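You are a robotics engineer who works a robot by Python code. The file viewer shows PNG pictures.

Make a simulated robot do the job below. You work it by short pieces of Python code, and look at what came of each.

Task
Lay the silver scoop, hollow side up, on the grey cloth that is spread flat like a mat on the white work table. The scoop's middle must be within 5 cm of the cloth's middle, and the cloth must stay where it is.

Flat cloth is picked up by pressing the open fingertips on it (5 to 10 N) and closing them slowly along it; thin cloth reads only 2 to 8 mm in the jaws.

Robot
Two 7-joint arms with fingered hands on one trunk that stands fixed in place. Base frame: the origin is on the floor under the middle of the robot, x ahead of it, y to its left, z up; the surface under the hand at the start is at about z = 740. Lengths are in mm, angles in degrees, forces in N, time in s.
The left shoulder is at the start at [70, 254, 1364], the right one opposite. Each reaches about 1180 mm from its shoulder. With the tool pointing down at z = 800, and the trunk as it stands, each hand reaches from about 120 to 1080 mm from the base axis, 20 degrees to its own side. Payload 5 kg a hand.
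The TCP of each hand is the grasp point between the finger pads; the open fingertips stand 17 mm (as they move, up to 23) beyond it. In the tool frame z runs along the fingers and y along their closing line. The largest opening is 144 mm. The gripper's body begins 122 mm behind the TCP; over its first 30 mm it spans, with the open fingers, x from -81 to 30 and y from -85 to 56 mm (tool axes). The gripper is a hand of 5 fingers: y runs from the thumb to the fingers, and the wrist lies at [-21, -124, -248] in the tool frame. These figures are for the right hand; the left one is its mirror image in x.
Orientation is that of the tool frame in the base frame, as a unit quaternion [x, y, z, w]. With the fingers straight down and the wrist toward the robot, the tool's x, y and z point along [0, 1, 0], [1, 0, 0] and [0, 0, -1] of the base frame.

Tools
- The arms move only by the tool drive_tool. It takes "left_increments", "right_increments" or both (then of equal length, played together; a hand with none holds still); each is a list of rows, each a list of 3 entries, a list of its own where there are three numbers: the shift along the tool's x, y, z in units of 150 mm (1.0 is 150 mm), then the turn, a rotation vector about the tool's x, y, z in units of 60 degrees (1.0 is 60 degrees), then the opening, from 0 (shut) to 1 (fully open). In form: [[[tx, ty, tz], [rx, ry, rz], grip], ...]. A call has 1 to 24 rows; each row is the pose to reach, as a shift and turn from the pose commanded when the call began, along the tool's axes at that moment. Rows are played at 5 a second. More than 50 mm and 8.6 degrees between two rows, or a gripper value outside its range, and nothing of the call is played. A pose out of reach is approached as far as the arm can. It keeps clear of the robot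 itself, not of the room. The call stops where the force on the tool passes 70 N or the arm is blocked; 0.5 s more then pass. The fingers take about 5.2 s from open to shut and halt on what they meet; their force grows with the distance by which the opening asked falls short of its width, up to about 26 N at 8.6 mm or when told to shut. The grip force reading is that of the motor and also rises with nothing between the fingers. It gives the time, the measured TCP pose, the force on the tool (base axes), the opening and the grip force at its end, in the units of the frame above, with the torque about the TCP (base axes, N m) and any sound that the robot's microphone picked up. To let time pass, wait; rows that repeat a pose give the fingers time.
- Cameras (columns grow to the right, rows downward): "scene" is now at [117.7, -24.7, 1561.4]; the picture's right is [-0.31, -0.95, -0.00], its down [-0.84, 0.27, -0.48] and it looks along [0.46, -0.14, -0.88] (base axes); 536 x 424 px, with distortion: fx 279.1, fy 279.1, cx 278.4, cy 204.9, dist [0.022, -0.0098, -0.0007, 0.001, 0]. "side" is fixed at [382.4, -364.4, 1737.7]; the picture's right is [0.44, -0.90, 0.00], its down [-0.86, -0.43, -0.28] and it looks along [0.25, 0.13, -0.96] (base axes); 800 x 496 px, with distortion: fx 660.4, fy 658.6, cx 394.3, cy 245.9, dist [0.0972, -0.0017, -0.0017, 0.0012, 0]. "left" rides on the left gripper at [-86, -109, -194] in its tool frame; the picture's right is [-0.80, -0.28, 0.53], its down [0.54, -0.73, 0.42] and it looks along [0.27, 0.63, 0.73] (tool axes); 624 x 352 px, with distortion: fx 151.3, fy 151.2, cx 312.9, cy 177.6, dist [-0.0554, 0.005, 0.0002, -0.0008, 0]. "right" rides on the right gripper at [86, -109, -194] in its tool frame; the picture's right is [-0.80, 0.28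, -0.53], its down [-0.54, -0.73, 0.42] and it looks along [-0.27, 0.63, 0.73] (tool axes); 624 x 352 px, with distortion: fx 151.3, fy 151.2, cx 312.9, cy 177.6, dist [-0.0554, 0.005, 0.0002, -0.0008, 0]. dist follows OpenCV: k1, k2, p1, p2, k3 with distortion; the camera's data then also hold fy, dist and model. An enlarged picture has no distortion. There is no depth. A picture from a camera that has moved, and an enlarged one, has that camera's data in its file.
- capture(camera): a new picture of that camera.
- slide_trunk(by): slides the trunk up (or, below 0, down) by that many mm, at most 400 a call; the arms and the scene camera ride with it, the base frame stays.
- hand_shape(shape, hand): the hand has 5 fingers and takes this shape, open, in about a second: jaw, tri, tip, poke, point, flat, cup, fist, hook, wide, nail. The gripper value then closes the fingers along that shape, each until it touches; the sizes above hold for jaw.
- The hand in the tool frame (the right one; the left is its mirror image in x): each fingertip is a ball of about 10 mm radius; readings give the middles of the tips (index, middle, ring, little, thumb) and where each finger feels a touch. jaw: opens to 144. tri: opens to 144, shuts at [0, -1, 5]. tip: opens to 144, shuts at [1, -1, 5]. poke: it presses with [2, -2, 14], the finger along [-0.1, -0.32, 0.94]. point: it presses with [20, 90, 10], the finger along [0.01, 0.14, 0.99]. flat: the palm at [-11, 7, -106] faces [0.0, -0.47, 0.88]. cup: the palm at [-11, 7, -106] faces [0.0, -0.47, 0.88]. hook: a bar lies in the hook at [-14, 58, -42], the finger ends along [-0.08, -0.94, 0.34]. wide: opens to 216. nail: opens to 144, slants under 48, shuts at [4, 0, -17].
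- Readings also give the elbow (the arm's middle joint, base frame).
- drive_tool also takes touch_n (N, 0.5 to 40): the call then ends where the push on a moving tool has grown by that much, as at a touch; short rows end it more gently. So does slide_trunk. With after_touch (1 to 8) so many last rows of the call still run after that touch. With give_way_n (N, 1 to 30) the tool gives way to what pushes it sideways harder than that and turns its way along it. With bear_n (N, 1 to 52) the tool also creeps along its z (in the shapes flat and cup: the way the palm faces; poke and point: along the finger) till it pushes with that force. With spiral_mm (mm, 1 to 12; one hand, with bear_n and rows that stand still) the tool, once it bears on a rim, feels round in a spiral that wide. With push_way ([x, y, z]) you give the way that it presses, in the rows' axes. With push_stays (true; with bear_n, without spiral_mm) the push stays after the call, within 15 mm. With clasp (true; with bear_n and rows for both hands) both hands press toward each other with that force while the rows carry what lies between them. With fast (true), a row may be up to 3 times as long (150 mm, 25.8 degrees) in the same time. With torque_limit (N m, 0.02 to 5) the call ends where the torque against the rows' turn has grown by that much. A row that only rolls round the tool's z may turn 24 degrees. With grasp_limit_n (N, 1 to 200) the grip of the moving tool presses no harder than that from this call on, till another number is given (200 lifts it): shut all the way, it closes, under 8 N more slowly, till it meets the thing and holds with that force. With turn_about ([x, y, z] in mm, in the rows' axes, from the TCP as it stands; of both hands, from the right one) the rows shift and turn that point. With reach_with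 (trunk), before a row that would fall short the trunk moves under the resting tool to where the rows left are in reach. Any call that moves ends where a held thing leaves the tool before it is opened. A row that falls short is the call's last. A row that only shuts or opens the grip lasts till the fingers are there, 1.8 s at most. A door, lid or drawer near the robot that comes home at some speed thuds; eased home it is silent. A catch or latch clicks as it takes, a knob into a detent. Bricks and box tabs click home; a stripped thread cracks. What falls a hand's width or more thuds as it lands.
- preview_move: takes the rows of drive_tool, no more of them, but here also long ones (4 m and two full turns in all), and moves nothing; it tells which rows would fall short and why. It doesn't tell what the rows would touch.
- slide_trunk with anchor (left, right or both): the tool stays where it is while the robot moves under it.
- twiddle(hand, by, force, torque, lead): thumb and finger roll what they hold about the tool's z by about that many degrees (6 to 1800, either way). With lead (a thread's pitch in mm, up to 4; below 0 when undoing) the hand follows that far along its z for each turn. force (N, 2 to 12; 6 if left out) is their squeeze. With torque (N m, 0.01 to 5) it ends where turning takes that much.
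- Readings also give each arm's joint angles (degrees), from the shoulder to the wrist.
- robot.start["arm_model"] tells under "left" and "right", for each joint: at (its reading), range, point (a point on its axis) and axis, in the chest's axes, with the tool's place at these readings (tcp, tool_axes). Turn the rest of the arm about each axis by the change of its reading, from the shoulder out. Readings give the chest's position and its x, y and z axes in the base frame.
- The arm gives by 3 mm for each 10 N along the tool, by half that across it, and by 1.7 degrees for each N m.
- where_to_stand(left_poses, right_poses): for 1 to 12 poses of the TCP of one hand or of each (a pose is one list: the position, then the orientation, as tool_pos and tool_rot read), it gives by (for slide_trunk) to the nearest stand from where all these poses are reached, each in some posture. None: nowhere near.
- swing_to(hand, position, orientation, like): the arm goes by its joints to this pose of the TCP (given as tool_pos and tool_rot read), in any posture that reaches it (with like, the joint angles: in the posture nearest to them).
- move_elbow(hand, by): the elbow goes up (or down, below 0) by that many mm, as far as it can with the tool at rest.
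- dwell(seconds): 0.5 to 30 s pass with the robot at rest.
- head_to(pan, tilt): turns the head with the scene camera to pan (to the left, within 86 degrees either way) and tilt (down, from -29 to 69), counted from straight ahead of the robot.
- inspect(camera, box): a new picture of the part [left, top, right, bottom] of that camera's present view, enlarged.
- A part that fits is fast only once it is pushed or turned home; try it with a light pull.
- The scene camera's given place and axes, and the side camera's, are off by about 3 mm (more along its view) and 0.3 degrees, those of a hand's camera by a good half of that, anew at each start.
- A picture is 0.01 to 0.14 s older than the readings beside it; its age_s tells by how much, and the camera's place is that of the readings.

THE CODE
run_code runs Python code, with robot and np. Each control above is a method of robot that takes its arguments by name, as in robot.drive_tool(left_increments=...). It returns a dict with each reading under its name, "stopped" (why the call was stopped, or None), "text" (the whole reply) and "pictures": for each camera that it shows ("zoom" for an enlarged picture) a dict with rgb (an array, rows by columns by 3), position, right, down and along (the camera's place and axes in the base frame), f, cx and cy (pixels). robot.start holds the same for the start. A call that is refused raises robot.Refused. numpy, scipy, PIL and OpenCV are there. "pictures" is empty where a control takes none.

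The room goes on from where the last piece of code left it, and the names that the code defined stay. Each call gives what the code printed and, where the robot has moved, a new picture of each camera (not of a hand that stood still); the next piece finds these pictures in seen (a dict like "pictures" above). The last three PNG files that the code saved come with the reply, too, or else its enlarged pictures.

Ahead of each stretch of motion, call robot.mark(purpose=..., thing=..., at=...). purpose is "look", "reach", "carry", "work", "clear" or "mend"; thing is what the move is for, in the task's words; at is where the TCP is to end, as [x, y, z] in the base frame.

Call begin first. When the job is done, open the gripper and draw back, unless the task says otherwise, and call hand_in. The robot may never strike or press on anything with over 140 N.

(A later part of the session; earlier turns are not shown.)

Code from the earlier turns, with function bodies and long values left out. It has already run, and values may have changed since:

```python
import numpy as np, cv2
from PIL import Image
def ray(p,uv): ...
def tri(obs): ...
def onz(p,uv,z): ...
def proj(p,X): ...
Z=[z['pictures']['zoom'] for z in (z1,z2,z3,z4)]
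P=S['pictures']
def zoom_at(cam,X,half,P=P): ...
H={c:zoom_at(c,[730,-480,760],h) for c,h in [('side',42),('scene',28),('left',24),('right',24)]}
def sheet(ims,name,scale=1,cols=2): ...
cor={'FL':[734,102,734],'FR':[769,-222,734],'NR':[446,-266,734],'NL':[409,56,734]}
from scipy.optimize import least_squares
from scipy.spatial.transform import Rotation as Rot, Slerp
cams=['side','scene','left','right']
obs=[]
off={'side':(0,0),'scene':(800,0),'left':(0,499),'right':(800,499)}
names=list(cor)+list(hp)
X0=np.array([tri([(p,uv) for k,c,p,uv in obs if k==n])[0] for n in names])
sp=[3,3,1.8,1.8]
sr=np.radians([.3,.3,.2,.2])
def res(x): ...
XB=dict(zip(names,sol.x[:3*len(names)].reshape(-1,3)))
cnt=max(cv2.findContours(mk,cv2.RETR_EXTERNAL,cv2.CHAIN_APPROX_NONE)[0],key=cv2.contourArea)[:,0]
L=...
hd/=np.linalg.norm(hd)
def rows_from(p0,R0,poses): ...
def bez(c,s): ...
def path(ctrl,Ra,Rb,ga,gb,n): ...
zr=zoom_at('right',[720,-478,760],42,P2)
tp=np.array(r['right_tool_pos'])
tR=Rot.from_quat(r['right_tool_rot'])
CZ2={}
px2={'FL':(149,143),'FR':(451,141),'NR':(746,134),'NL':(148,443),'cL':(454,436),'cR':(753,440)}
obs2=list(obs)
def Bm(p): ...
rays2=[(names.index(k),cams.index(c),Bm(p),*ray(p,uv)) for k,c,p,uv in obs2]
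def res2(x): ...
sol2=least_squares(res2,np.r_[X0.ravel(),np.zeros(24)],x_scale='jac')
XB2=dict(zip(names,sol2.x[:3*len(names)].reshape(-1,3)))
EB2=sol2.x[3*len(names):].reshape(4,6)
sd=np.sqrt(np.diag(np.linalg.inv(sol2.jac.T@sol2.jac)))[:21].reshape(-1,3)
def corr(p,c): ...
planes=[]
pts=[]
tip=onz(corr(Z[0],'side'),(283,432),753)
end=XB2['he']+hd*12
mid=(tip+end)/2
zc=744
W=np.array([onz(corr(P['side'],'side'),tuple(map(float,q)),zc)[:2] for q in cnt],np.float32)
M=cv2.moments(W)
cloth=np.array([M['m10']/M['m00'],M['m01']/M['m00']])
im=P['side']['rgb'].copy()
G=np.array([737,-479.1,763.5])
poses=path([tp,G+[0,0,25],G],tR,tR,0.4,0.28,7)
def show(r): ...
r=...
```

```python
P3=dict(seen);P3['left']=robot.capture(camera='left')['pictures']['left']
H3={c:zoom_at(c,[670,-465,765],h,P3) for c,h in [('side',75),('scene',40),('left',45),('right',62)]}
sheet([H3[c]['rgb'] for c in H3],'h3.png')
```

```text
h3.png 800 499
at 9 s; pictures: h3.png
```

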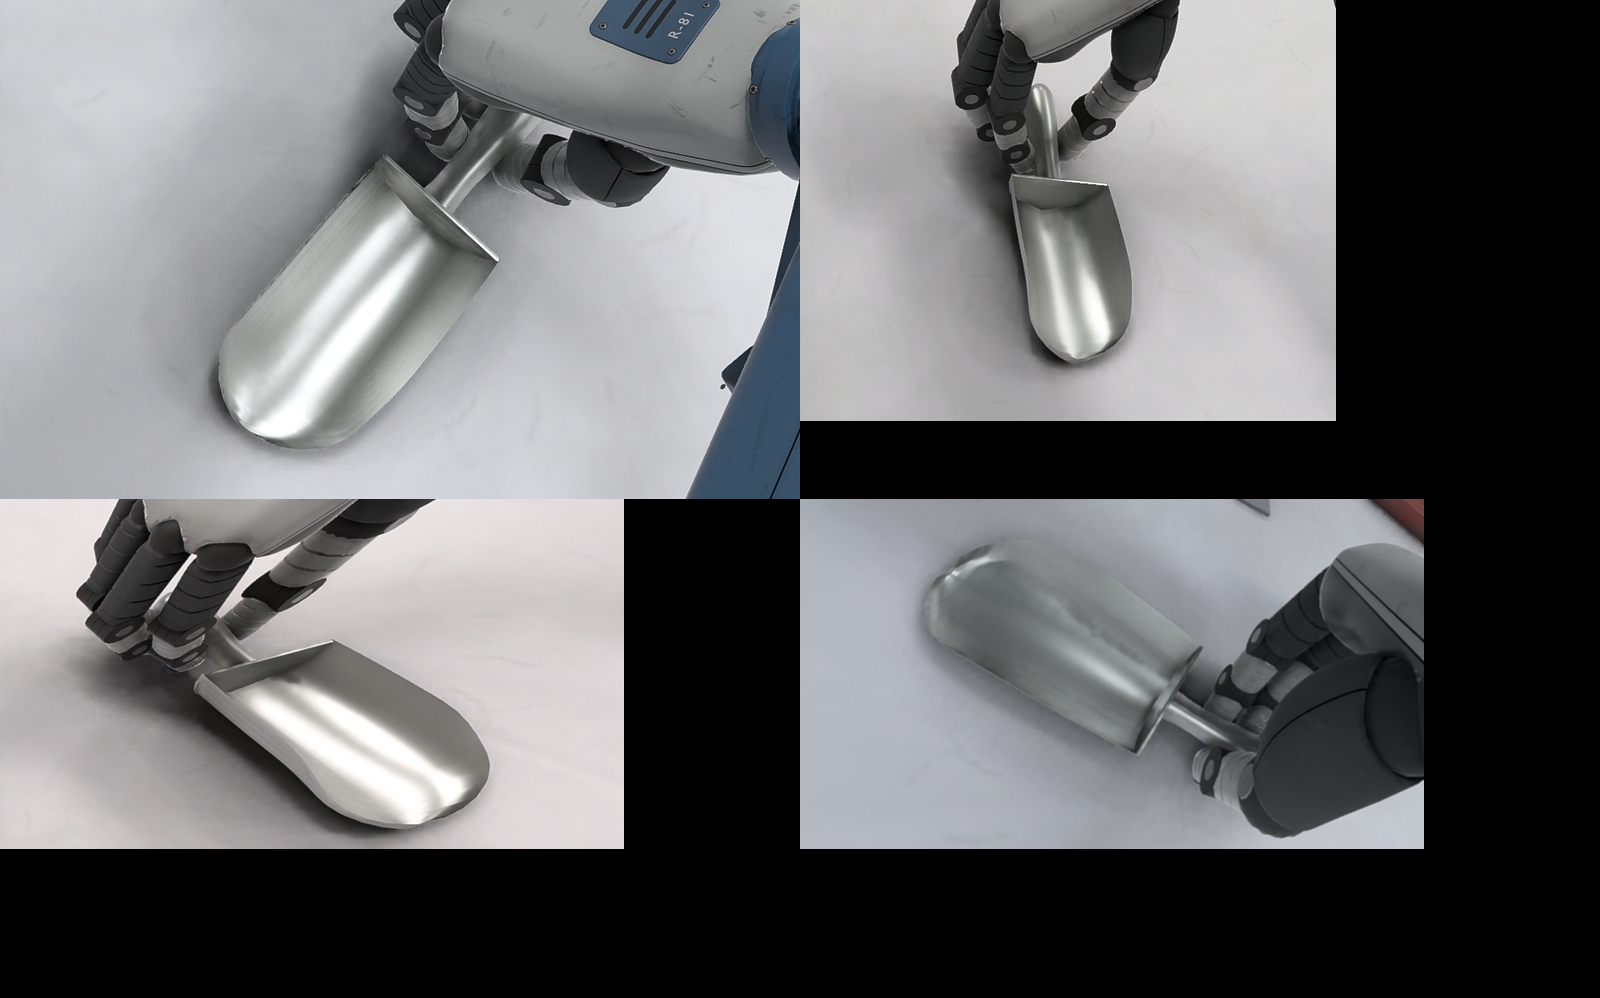

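```python
f3={'cL':[(385,154),(1012,175),(201,676),(1201,648)],'cR':[(498,260),(1108,184),(333,641),(1138,752)]}
X3={}
for k,v in f3.items():
    X3[k],e=tri([(corr(H3[c],c),(uv[0]-off[c][0],uv[1]-off[c][1])) for c,uv in zip(cams,v)]);print(k,X3[k],e,XB2[k].round(1))
d=X3['cL']-X3['cR'];print('roll',np.degrees(np.arcsin(d[2]/np.linalg.norm(d))))
tip3=onz(corr(H3['side'],'side'),(265,437),753);print(tip3)
ax=np.array(r['right_tool_pos'])-tip3;ax/=np.linalg.norm(ax)
mid3=tip3+ax*111;print('mid',mid3)
tp=np.array(r['right_tool_pos']);tR=Rot.from_quat(r['right_tool_rot'])
ref=tip3+ax*103
PL=np.r_[np.array([587,-79])+(tp-ref)[:2],tp[2]+4];print(PL)
poses=path([tp,tp+[0,0,100],PL+[0,0,95],PL+[0,0,22]],tR,tR,0,0,20)
print(np.array([p[0] for p in poses]).round(0))
print(robot.preview_move(right_increments=rows_from(tp,tR,poses))['text'])
```

```text
cL [ 703.8 -436.2  777.1] [0.6, 1.0, 1.3, 0.2] [ 700.5 -438.4  777.8]
cR [ 685.2 -502.3  764.7] [0.3, 1.3, 1.4, 0.4] [ 686.6 -506.3  765.4]
roll 10.236236596079056
[ 568.  -441.3  753. ]
mid [ 676.0717515  -465.57008176  760.24290398]
[656.81720356 -94.67911332 768.4       ]
[[ 738. -479.  768.]
 [ 738. -478.  777.]
 [ 736. -471.  789.]
 [ 733. -457.  802.]
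 [ 729. -438.  813.]
 [ 724. -414.  823.]
 [ 718. -386.  830.]
 [ 712. -356.  836.]
 [ 705. -325.  840.]
 [ 699. -293.  842.]
 [ 692. -261.  843.]
 [ 685. -229.  842.]
 [ 679. -199.  839.]
 [ 673. -171.  835.]
 [ 668. -146.  829.]
 [ 663. -124.  821.]
 [ 660. -108.  812.]
 [ 658.  -98.  802.]
 [ 657.  -95.  794.]
 [ 657.  -95.  790.]]
every row is in reach
right fingertips at the last pose, as now bent (base frame): [[651.0, -77.0, 783.0], [675.0, -81.0, 784.0], [697.0, -87.0, 789.0], [718.0, -94.0, 806.0], [651.0, -109.0, 784.0]]
at 9 s; pictures: scene, side
```

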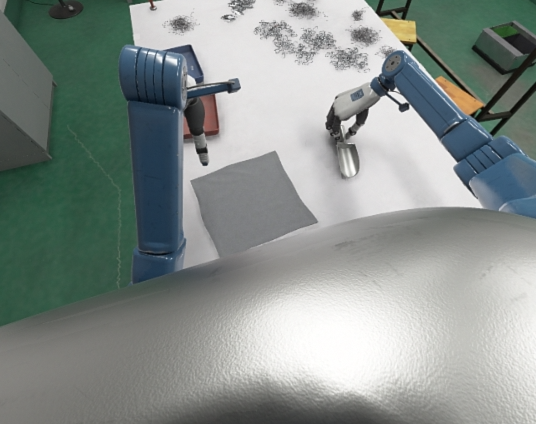

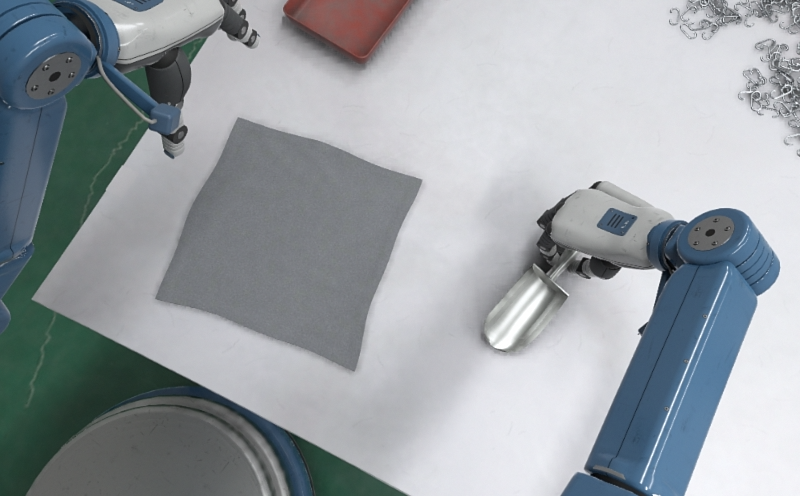

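```python
robot.mark(purpose='carry',thing='silver scoop',at=list(map(float,PL)))
tp_g,tR_g=tp.copy(),tR
poses=path([tp,tp+[0,0,35],tp+[-5,22,52]],tR,tR,0,0,5)
r=robot.drive_tool(right_increments=rows_from(tp,tR,poses));show(r)
tp=np.array(r['right_tool_pos']);tR=Rot.from_quat(r['right_tool_rot'])
P4={c:robot.capture(camera=c)['pictures'][c] for c in cams}
H4={c:zoom_at(c,np.array([670,-465,765])+tp-tp_g,h,P4) for c,h in [('side',75),('scene',40),('left',45),('right',62)]}
sheet([H4[c]['rgb'] for c in H4],'h4.png')
```

```text
time: 10.2
right_tool_pos: [732.1, -456.8, 815.7]
right_tool_rot: [0.106, 0.994, 0.001, 0.002]
right_wrist_force: [0.3, -0.6, -1.1]
right_moment: [-0.05, -0.09, 0.01]
right_opening: 10.0
right_grip_force: 26.0
right_shape: jaw
right_fingertips: [[8.1, 14.7, 6.6], [-16.2, 16.1, 4.2], [-39.2, 15.6, -1.1], [-60.8, 12.4, -16.6], [0.9, -16.3, 3.6]]
right_touch: [[7.6, 8.6, 3.1], [-14.7, 9.3, 2.1], [-37.8, 8.7, -4.3], -, [0.2, -8.0, 2.0]]
right_joint angles: [33.0, 43.6, -24.9, 68.4, 85.0, -81.6, -78.9]
right_elbow: [287.8, -565.1, 1087.3]
right joints allow a turn about the tool's z of: [290.0, -100.0] 
stopped: None
h4.png 800 499
at 10 s; pictures: scene, right, side, h4.png
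```

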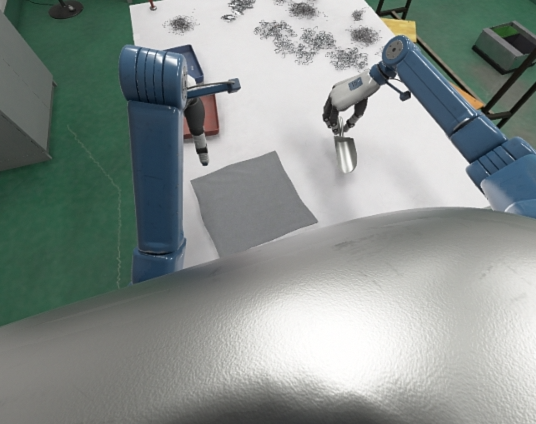

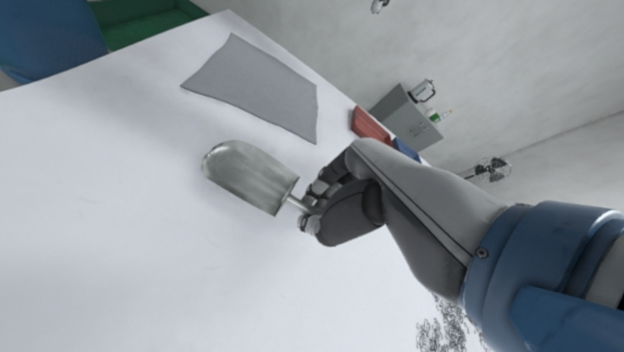

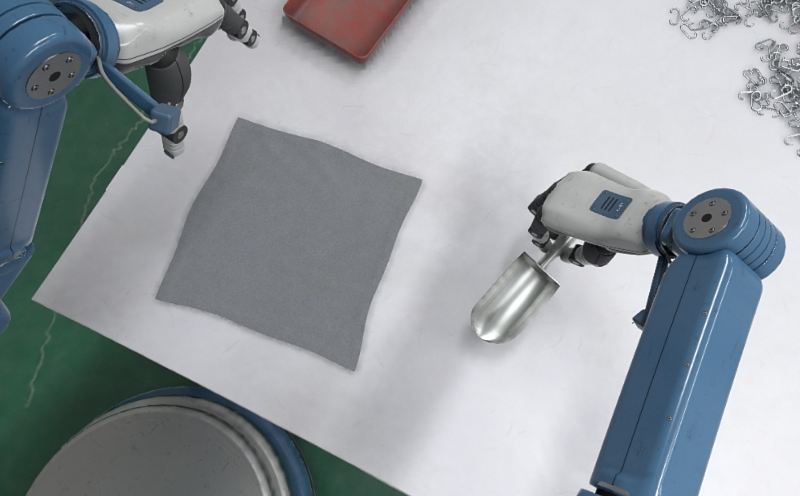

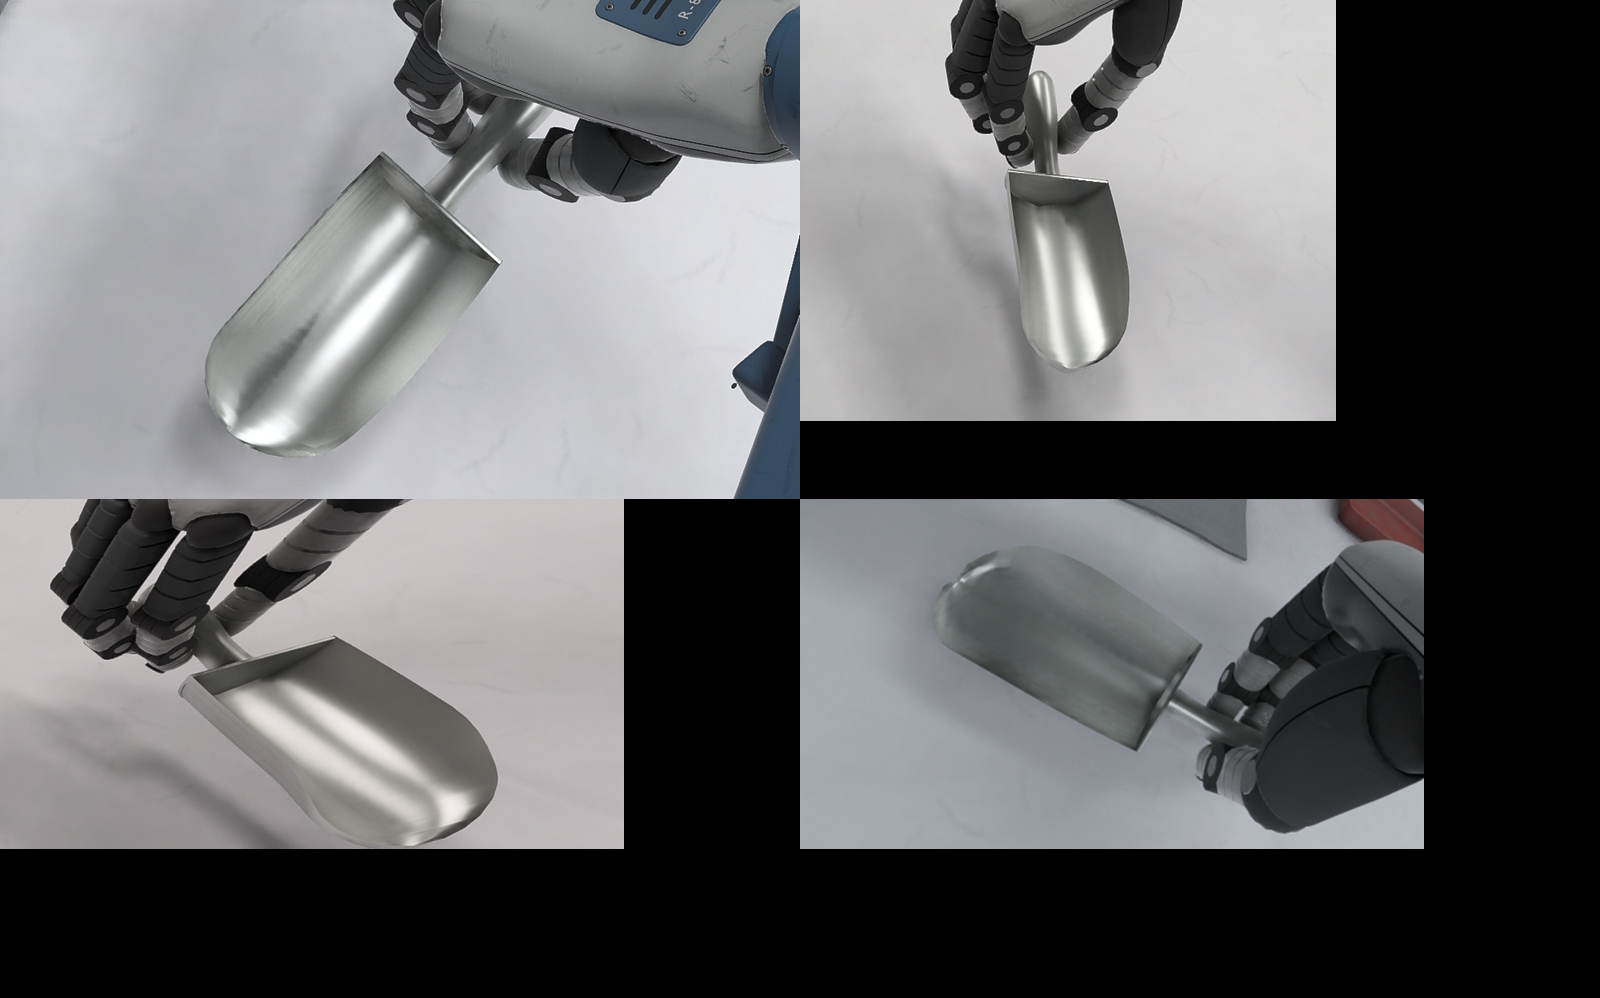

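```python
robot.mark(purpose='carry',thing='silver scoop',at=list(map(float,PL)))
poses=path([tp,tp+[-15,80,30],PL+[0,0,85],PL+[0,0,28]],tR,tR,0,0,16)
r=robot.drive_tool(right_increments=rows_from(tp,tR,poses));show(r)
tp=np.array(r['right_tool_pos']);tR=Rot.from_quat(r['right_tool_rot'])
P5={c:robot.capture(camera=c)['pictures'][c] for c in cams}
H5={c:zoom_at(c,np.array([670,-465,765])+tp-tp_g,h,P5) for c,h in [('side',75),('scene',45),('left',55),('right',62)]}
sheet([H5[c]['rgb'] for c in H5],'h5.png')
```

```text
time: 13.9
right_tool_pos: [656.6, -95.1, 799.2]
right_tool_rot: [0.106, 0.994, 0.001, -0.002]
right_wrist_force: [0.0, 1.2, -1.1]
right_moment: [-0.02, -0.07, 0.02]
right_opening: 11.2
right_grip_force: 25.9
right_shape: jaw
right_fingertips: [[7.2, 14.8, 4.5], [-16.2, 16.1, 4.2], [-39.3, 14.0, 0.4], [-60.8, 12.4, -16.6], [-0.3, -16.0, 4.0]]
right_touch: [[7.1, 7.7, 2.6], [-15.6, 8.3, 1.8], [-37.1, 6.6, -2.8], -, [-1.3, -9.1, 0.6]]
right_joint angles: [27.7, 29.0, -39.0, 95.6, 63.9, -71.3, -42.8]
right_elbow: [288.4, -461.1, 1004.8]
right joints allow a turn about the tool's z of: [110.0, -110.0] 
stopped: None
h5.png 800 499
at 14 s; pictures: scene, right, side, h5.png
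```

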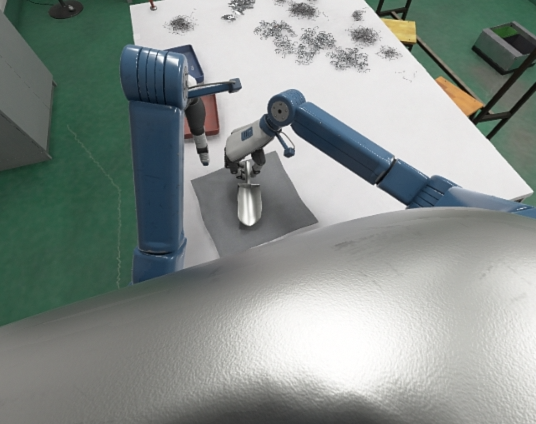

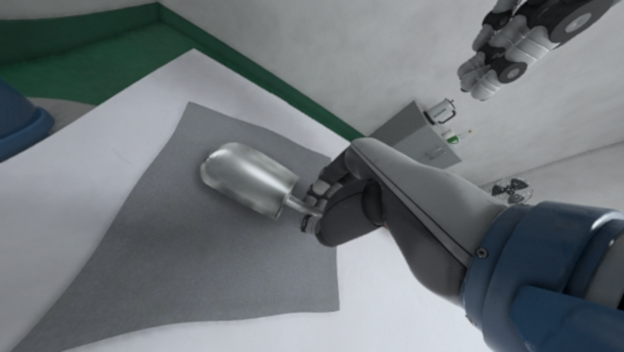

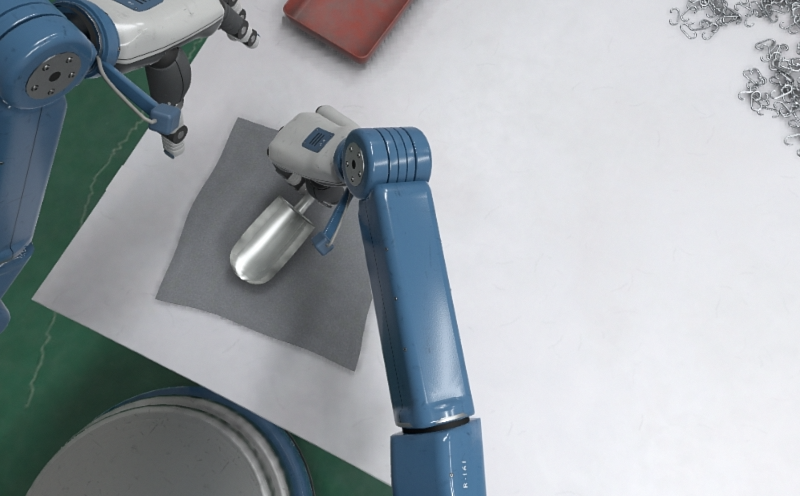

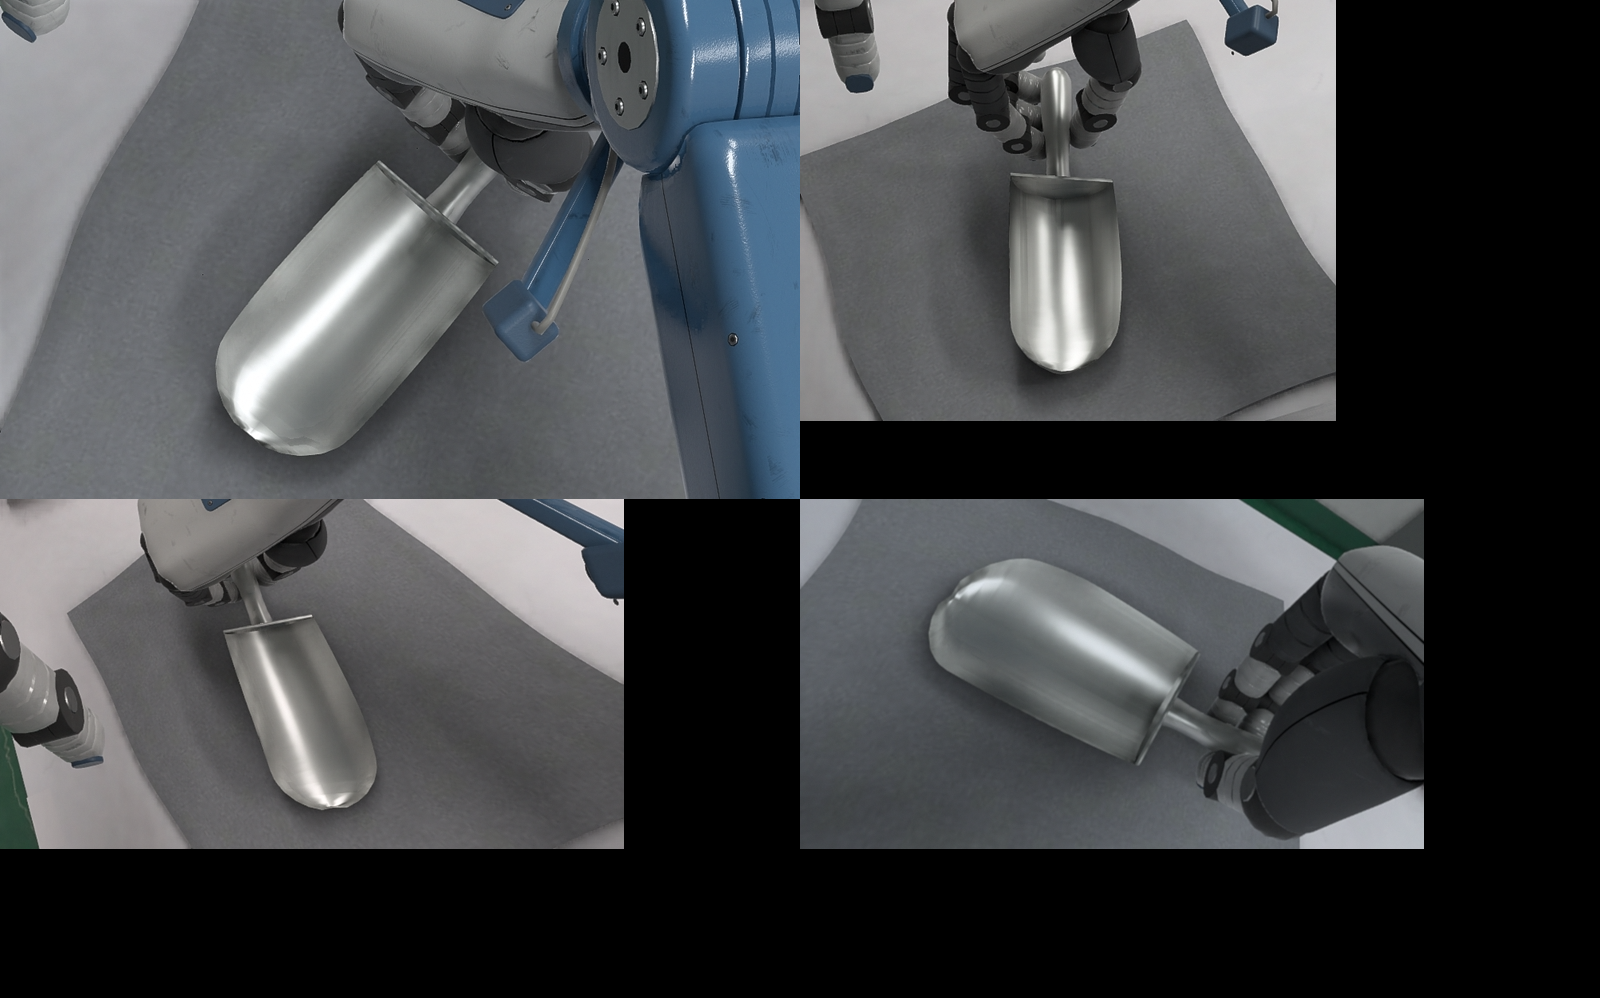

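```python
robot.mark(purpose='carry',thing='silver scoop',at=list(map(float,PL)))
dz=tp[2]-767.5
poses=[(tp-[0,0,dz*f],tR,0) for f in (.15,.31,.47,.63,.78,.91,1.0)]
r=robot.drive_tool(right_increments=rows_from(tp,tR,poses),touch_n=4);show(r)
tp=np.array(r['right_tool_pos']);tR=Rot.from_quat(r['right_tool_rot'])
P6={c:robot.capture(camera=c)['pictures'][c] for c in cams}
H6={c:zoom_at(c,np.array([670,-465,765])+tp-tp_g,h,P6) for c,h in [('side',75),('scene',45),('left',55),('right',62)]}
sheet([H6[c]['rgb'] for c in H6],'h6.png')
```

```text
time: 15.8
right_tool_pos: [654.9, -95.4, 765.8]
right_tool_rot: [0.107, 0.994, 0.001, 0.0]
right_wrist_force: [0.1, 0.0, -1.4]
right_moment: [-0.05, 0.0, -0.01]
right_opening: 3.8
right_grip_force: 25.9
right_shape: jaw
right_fingertips: [[9.8, 7.4, 4.1], [-16.1, 7.8, 3.0], [-38.2, 8.7, -0.6], [-60.9, 8.6, -17.4], [-0.5, -3.6, 1.2]]
right_touch: [[9.5, 13.3, -20.3], -, -, -, -]
right_joint angles: [26.4, 28.4, -39.7, 92.9, 63.3, -68.8, -45.3]
right_elbow: [282.3, -459.1, 997.9]
right joints allow a turn about the tool's z of: [110.0, -110.0] 
stopped: None
h6.png 800 499
at 16 s; pictures: scene, right, side, h6.png
```

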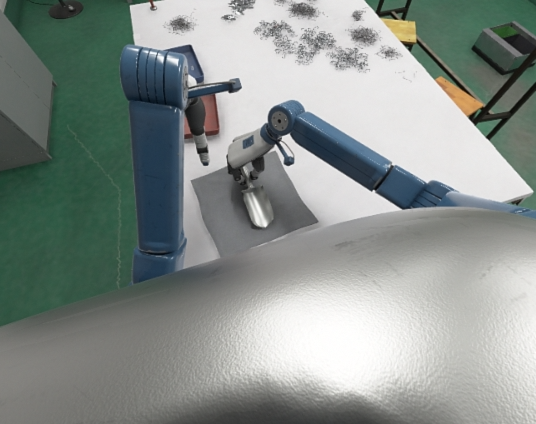

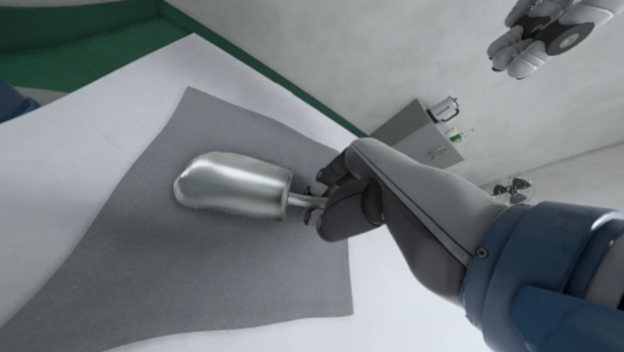

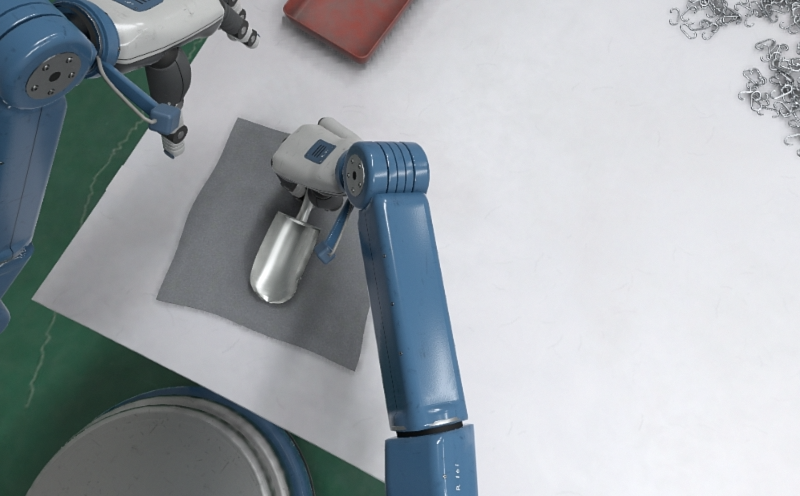

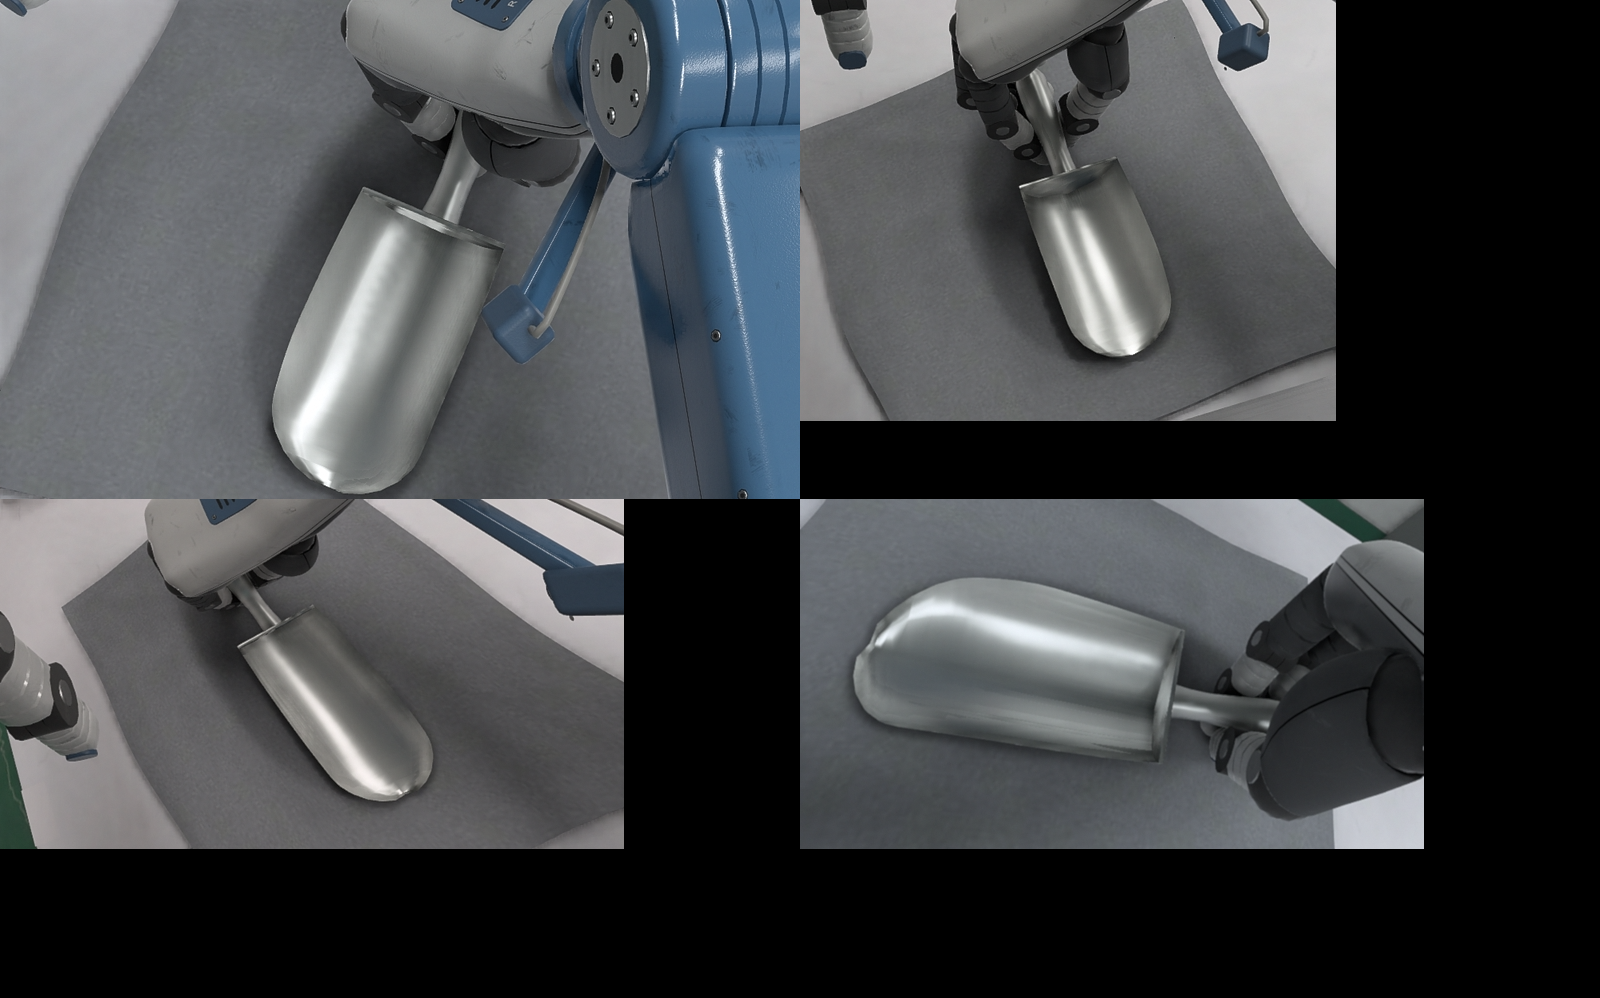

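```python
f6={'cL':[(363,187),(1019,186),(237,647),(1184,630)],'cR':[(504,246),(1116,158),(313,604),(1163,763)]}
X6={}
for k,v in f6.items():
    X6[k],e=tri([(corr(H6[c],c),(uv[0]-off[c][0],uv[1]-off[c][1])) for c,uv in zip(cams,v)]);print(k,X6[k],e)
d=X6['cL']-X6['cR'];print('roll',np.degrees(np.arcsin(d[2]/np.linalg.norm(d))))
tip6=onz(corr(H6['side'],'side'),(325,486),750);b=(X6['cL']+X6['cR'])/2
ax=b-tip6;ax[2]=0;ax/=np.linalg.norm(ax);print(tip6,ax,'mid',tip6+ax*110,'end',tip6+ax*220)
for s in (135,170,200,220): print(s,tR.inv().apply(tip6+ax*s-tp).round(1))
print(tR.inv().apply(X6['cL']-tp),tR.inv().apply(X6['cR']-tp))
zz=zoom_at('scene',tp+[0,0,10],24,P6);zz2=zoom_at('right',tp+[0,0,10],30,P6)
sheet([zz['rgb'],zz2['rgb']],'h7.png',scale=1.3)
```

```text
cL [602.9 -56.3 791.8] [0.3, 0.7, 1.4, 0.5]
cR [ 608.4 -126.7  786.4] [0.7, 0.4, 0.6, 1.2]
roll 4.372984801986203
[478.3 -98.3 750. ] [0.99857747 0.05332019 0.        ] mid [588.14352133 -92.4347786  750.        ] end [697.98704266 -86.5695572  750.        ]
135 [41.7 -4.7 15.8]
170 [ 8.   4.5 15.8]
200 [-20.9  12.5  15.8]
220 [-40.2  17.8  15.8]
[ 59.13573137  27.18894372 -25.93331092] [ 38.77767132 -40.43826827 -20.6721713 ]
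h7.png 811 547
at 16 s; pictures: h7.png
```

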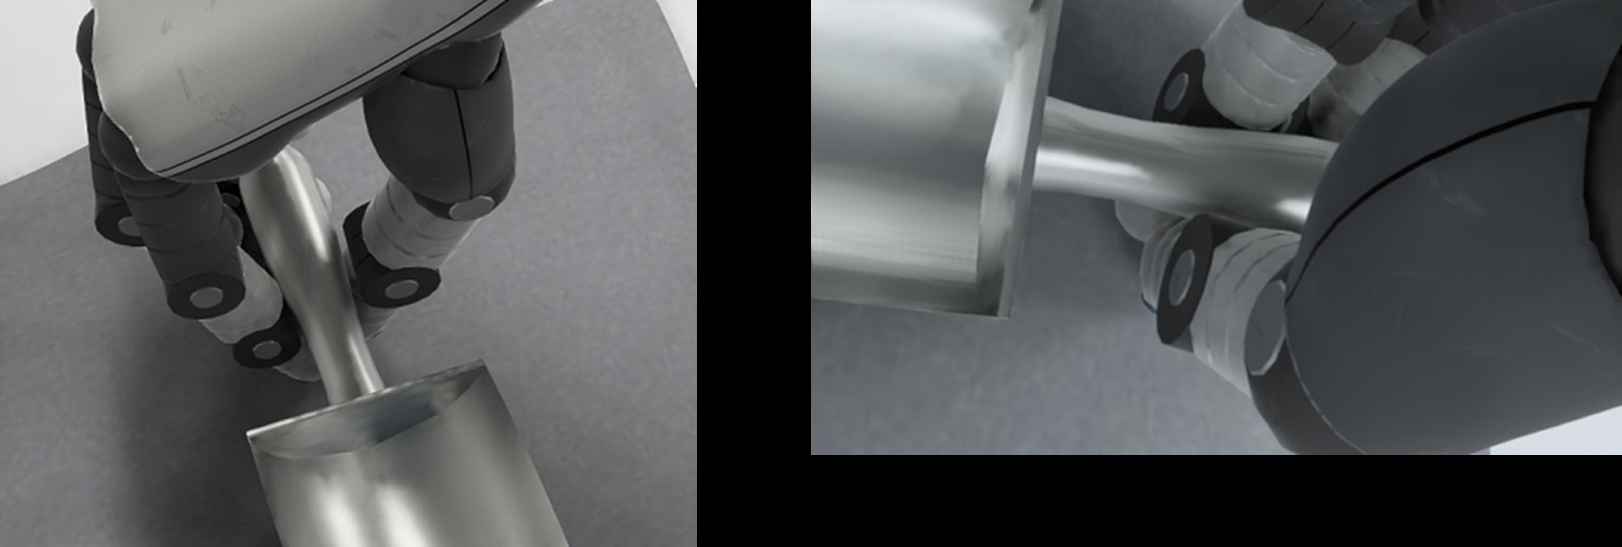

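```python
robot.mark(purpose='clear',thing='silver scoop',at=list(map(float,tp+[0,0,3])))
ops=[8,12,16,20,24,28,33,38,43,48,54,60,66,72]
poses=[(tp+[0,0,max(0,o-30)/42*3],tR,o/144) for o in ops]
r=robot.drive_tool(right_increments=rows_from(tp,tR,poses));show(r)
tp=np.array(r['right_tool_pos']);tR=Rot.from_quat(r['right_tool_rot'])
P7={c:robot.capture(camera=c)['pictures'][c] for c in cams}
H7={c:zoom_at(c,[595,-90,765],h,P7) for c,h in [('side',80),('scene',45),('left',55),('right',62)]}
sheet([H7[c]['rgb'] for c in H7],'h8.png')
```

```text
time: 21.4
right_tool_pos: [656.1, -93.6, 769.0]
right_tool_rot: [0.107, 0.994, 0.0, 0.001]
right_wrist_force: [0.8, 0.5, 0.4]
right_moment: [0.02, 0.01, -0.01]
right_opening: 71.0
right_grip_force: 0.0
right_shape: jaw
right_fingertips: [[9.0, 44.7, 5.1], [-16.1, 46.1, 4.5], [-39.3, 45.5, -0.6], [-60.6, 48.6, -17.0], [-1.7, -47.1, 3.4]]
right_joint angles: [26.5, 28.3, -39.7, 93.0, 63.3, -68.9, -45.2]
right_elbow: [283.9, -458.8, 998.8]
right joints allow a turn about the tool's z of: [110.0, -110.0] 
stopped: None
h8.png 800 499
at 21 s; pictures: scene, right, side, h8.png
```

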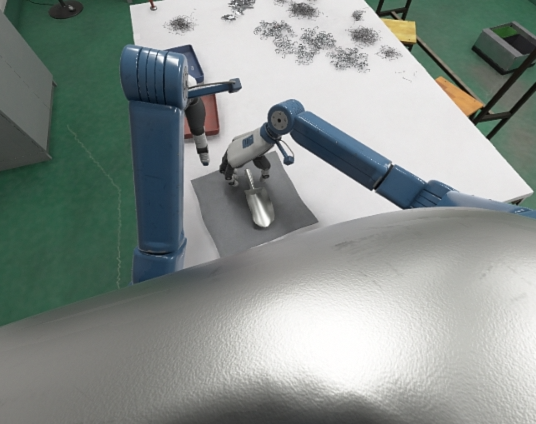

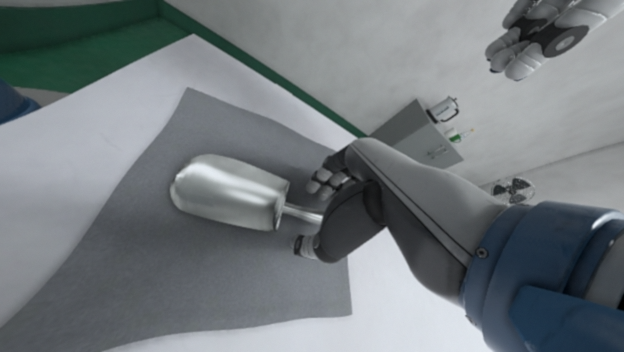

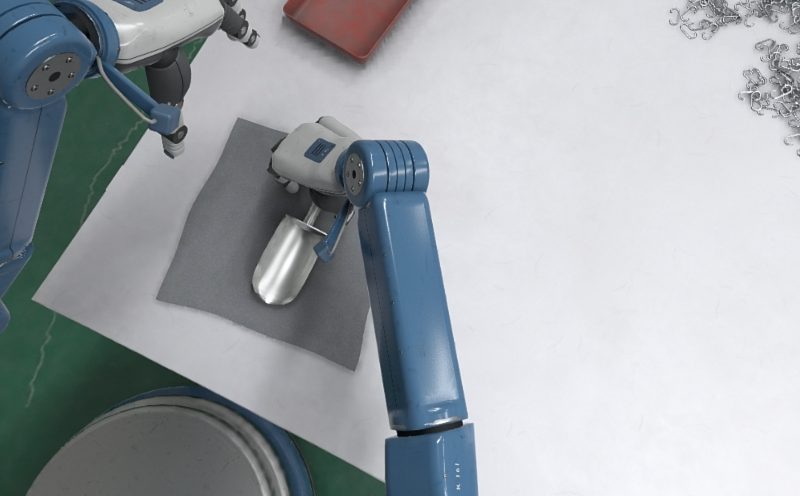

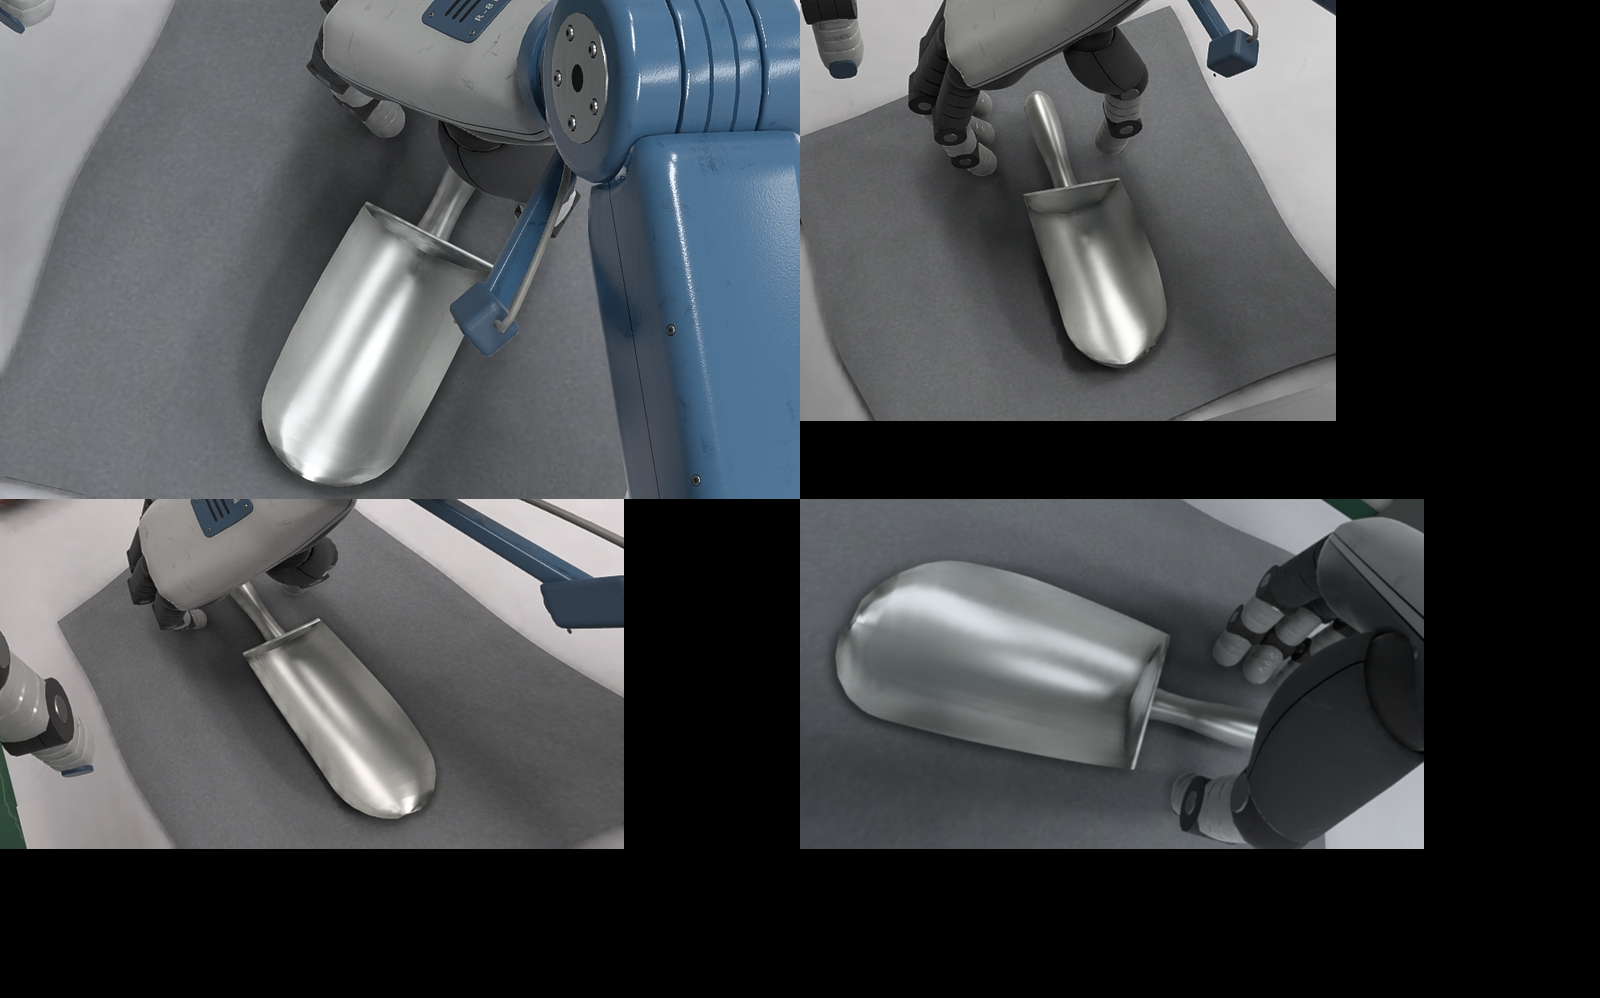

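```python
E=np.array([660,-290,930.])
robot.mark(purpose='clear',thing='silver scoop',at=list(map(float,E)))
poses=path([tp,tp+[0,0,110],[658,-160,925],E],tR,tR,0.5,1,13)
r=robot.drive_tool(right_increments=rows_from(tp,tR,poses));show(r)
P8={c:robot.capture(camera=c)['pictures'][c] for c in cams}
H8={c:zoom_at(c,[590,-90,760],h,P8) for c,h in [('side',90),('scene',45),('left',55),('right',45)]}
sheet([H8[c]['rgb'] for c in H8],'h9.png')
im=P8['side']['rgb'].copy();cv2.polylines(im,[cnt],True,(255,0,0),1)
a=np.linspace(0,2*np.pi,60);circ=np.stack([587+50*np.cos(a),-79+50*np.sin(a),760+0*a],1)
cv2.polylines(im,[np.round(proj(corr(P8['side'],'side'),circ)).astype(np.int32)],True,(0,255,0),1)
Image.fromarray(im).save('final.png')
```

```text
time: 24.6
right_tool_pos: [660.0, -289.5, 928.3]
right_tool_rot: [0.107, 0.994, 0.001, 0.001]
right_wrist_force: [0.4, -0.1, -0.1]
right_moment: [0.06, 0.0, -0.03]
right_opening: 133.2
right_grip_force: 0.1
right_shape: jaw
right_fingertips: [[8.4, 76.3, 5.9], [-16.3, 79.3, 6.0], [-38.9, 78.9, 0.5], [-60.9, 76.8, -25.1], [0.0, -78.3, 5.1]]
right_joint angles: [28.7, 46.0, -25.8, 101.0, 82.0, -81.2, -49.4]
right_elbow: [258.0, -578.1, 1084.0]
right joints allow a turn about the tool's z of: [130.0, -150.0] 
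stopped: None
h9.png 800 499
at 25 s; pictures: scene, right, side, h9.png, final.png
```

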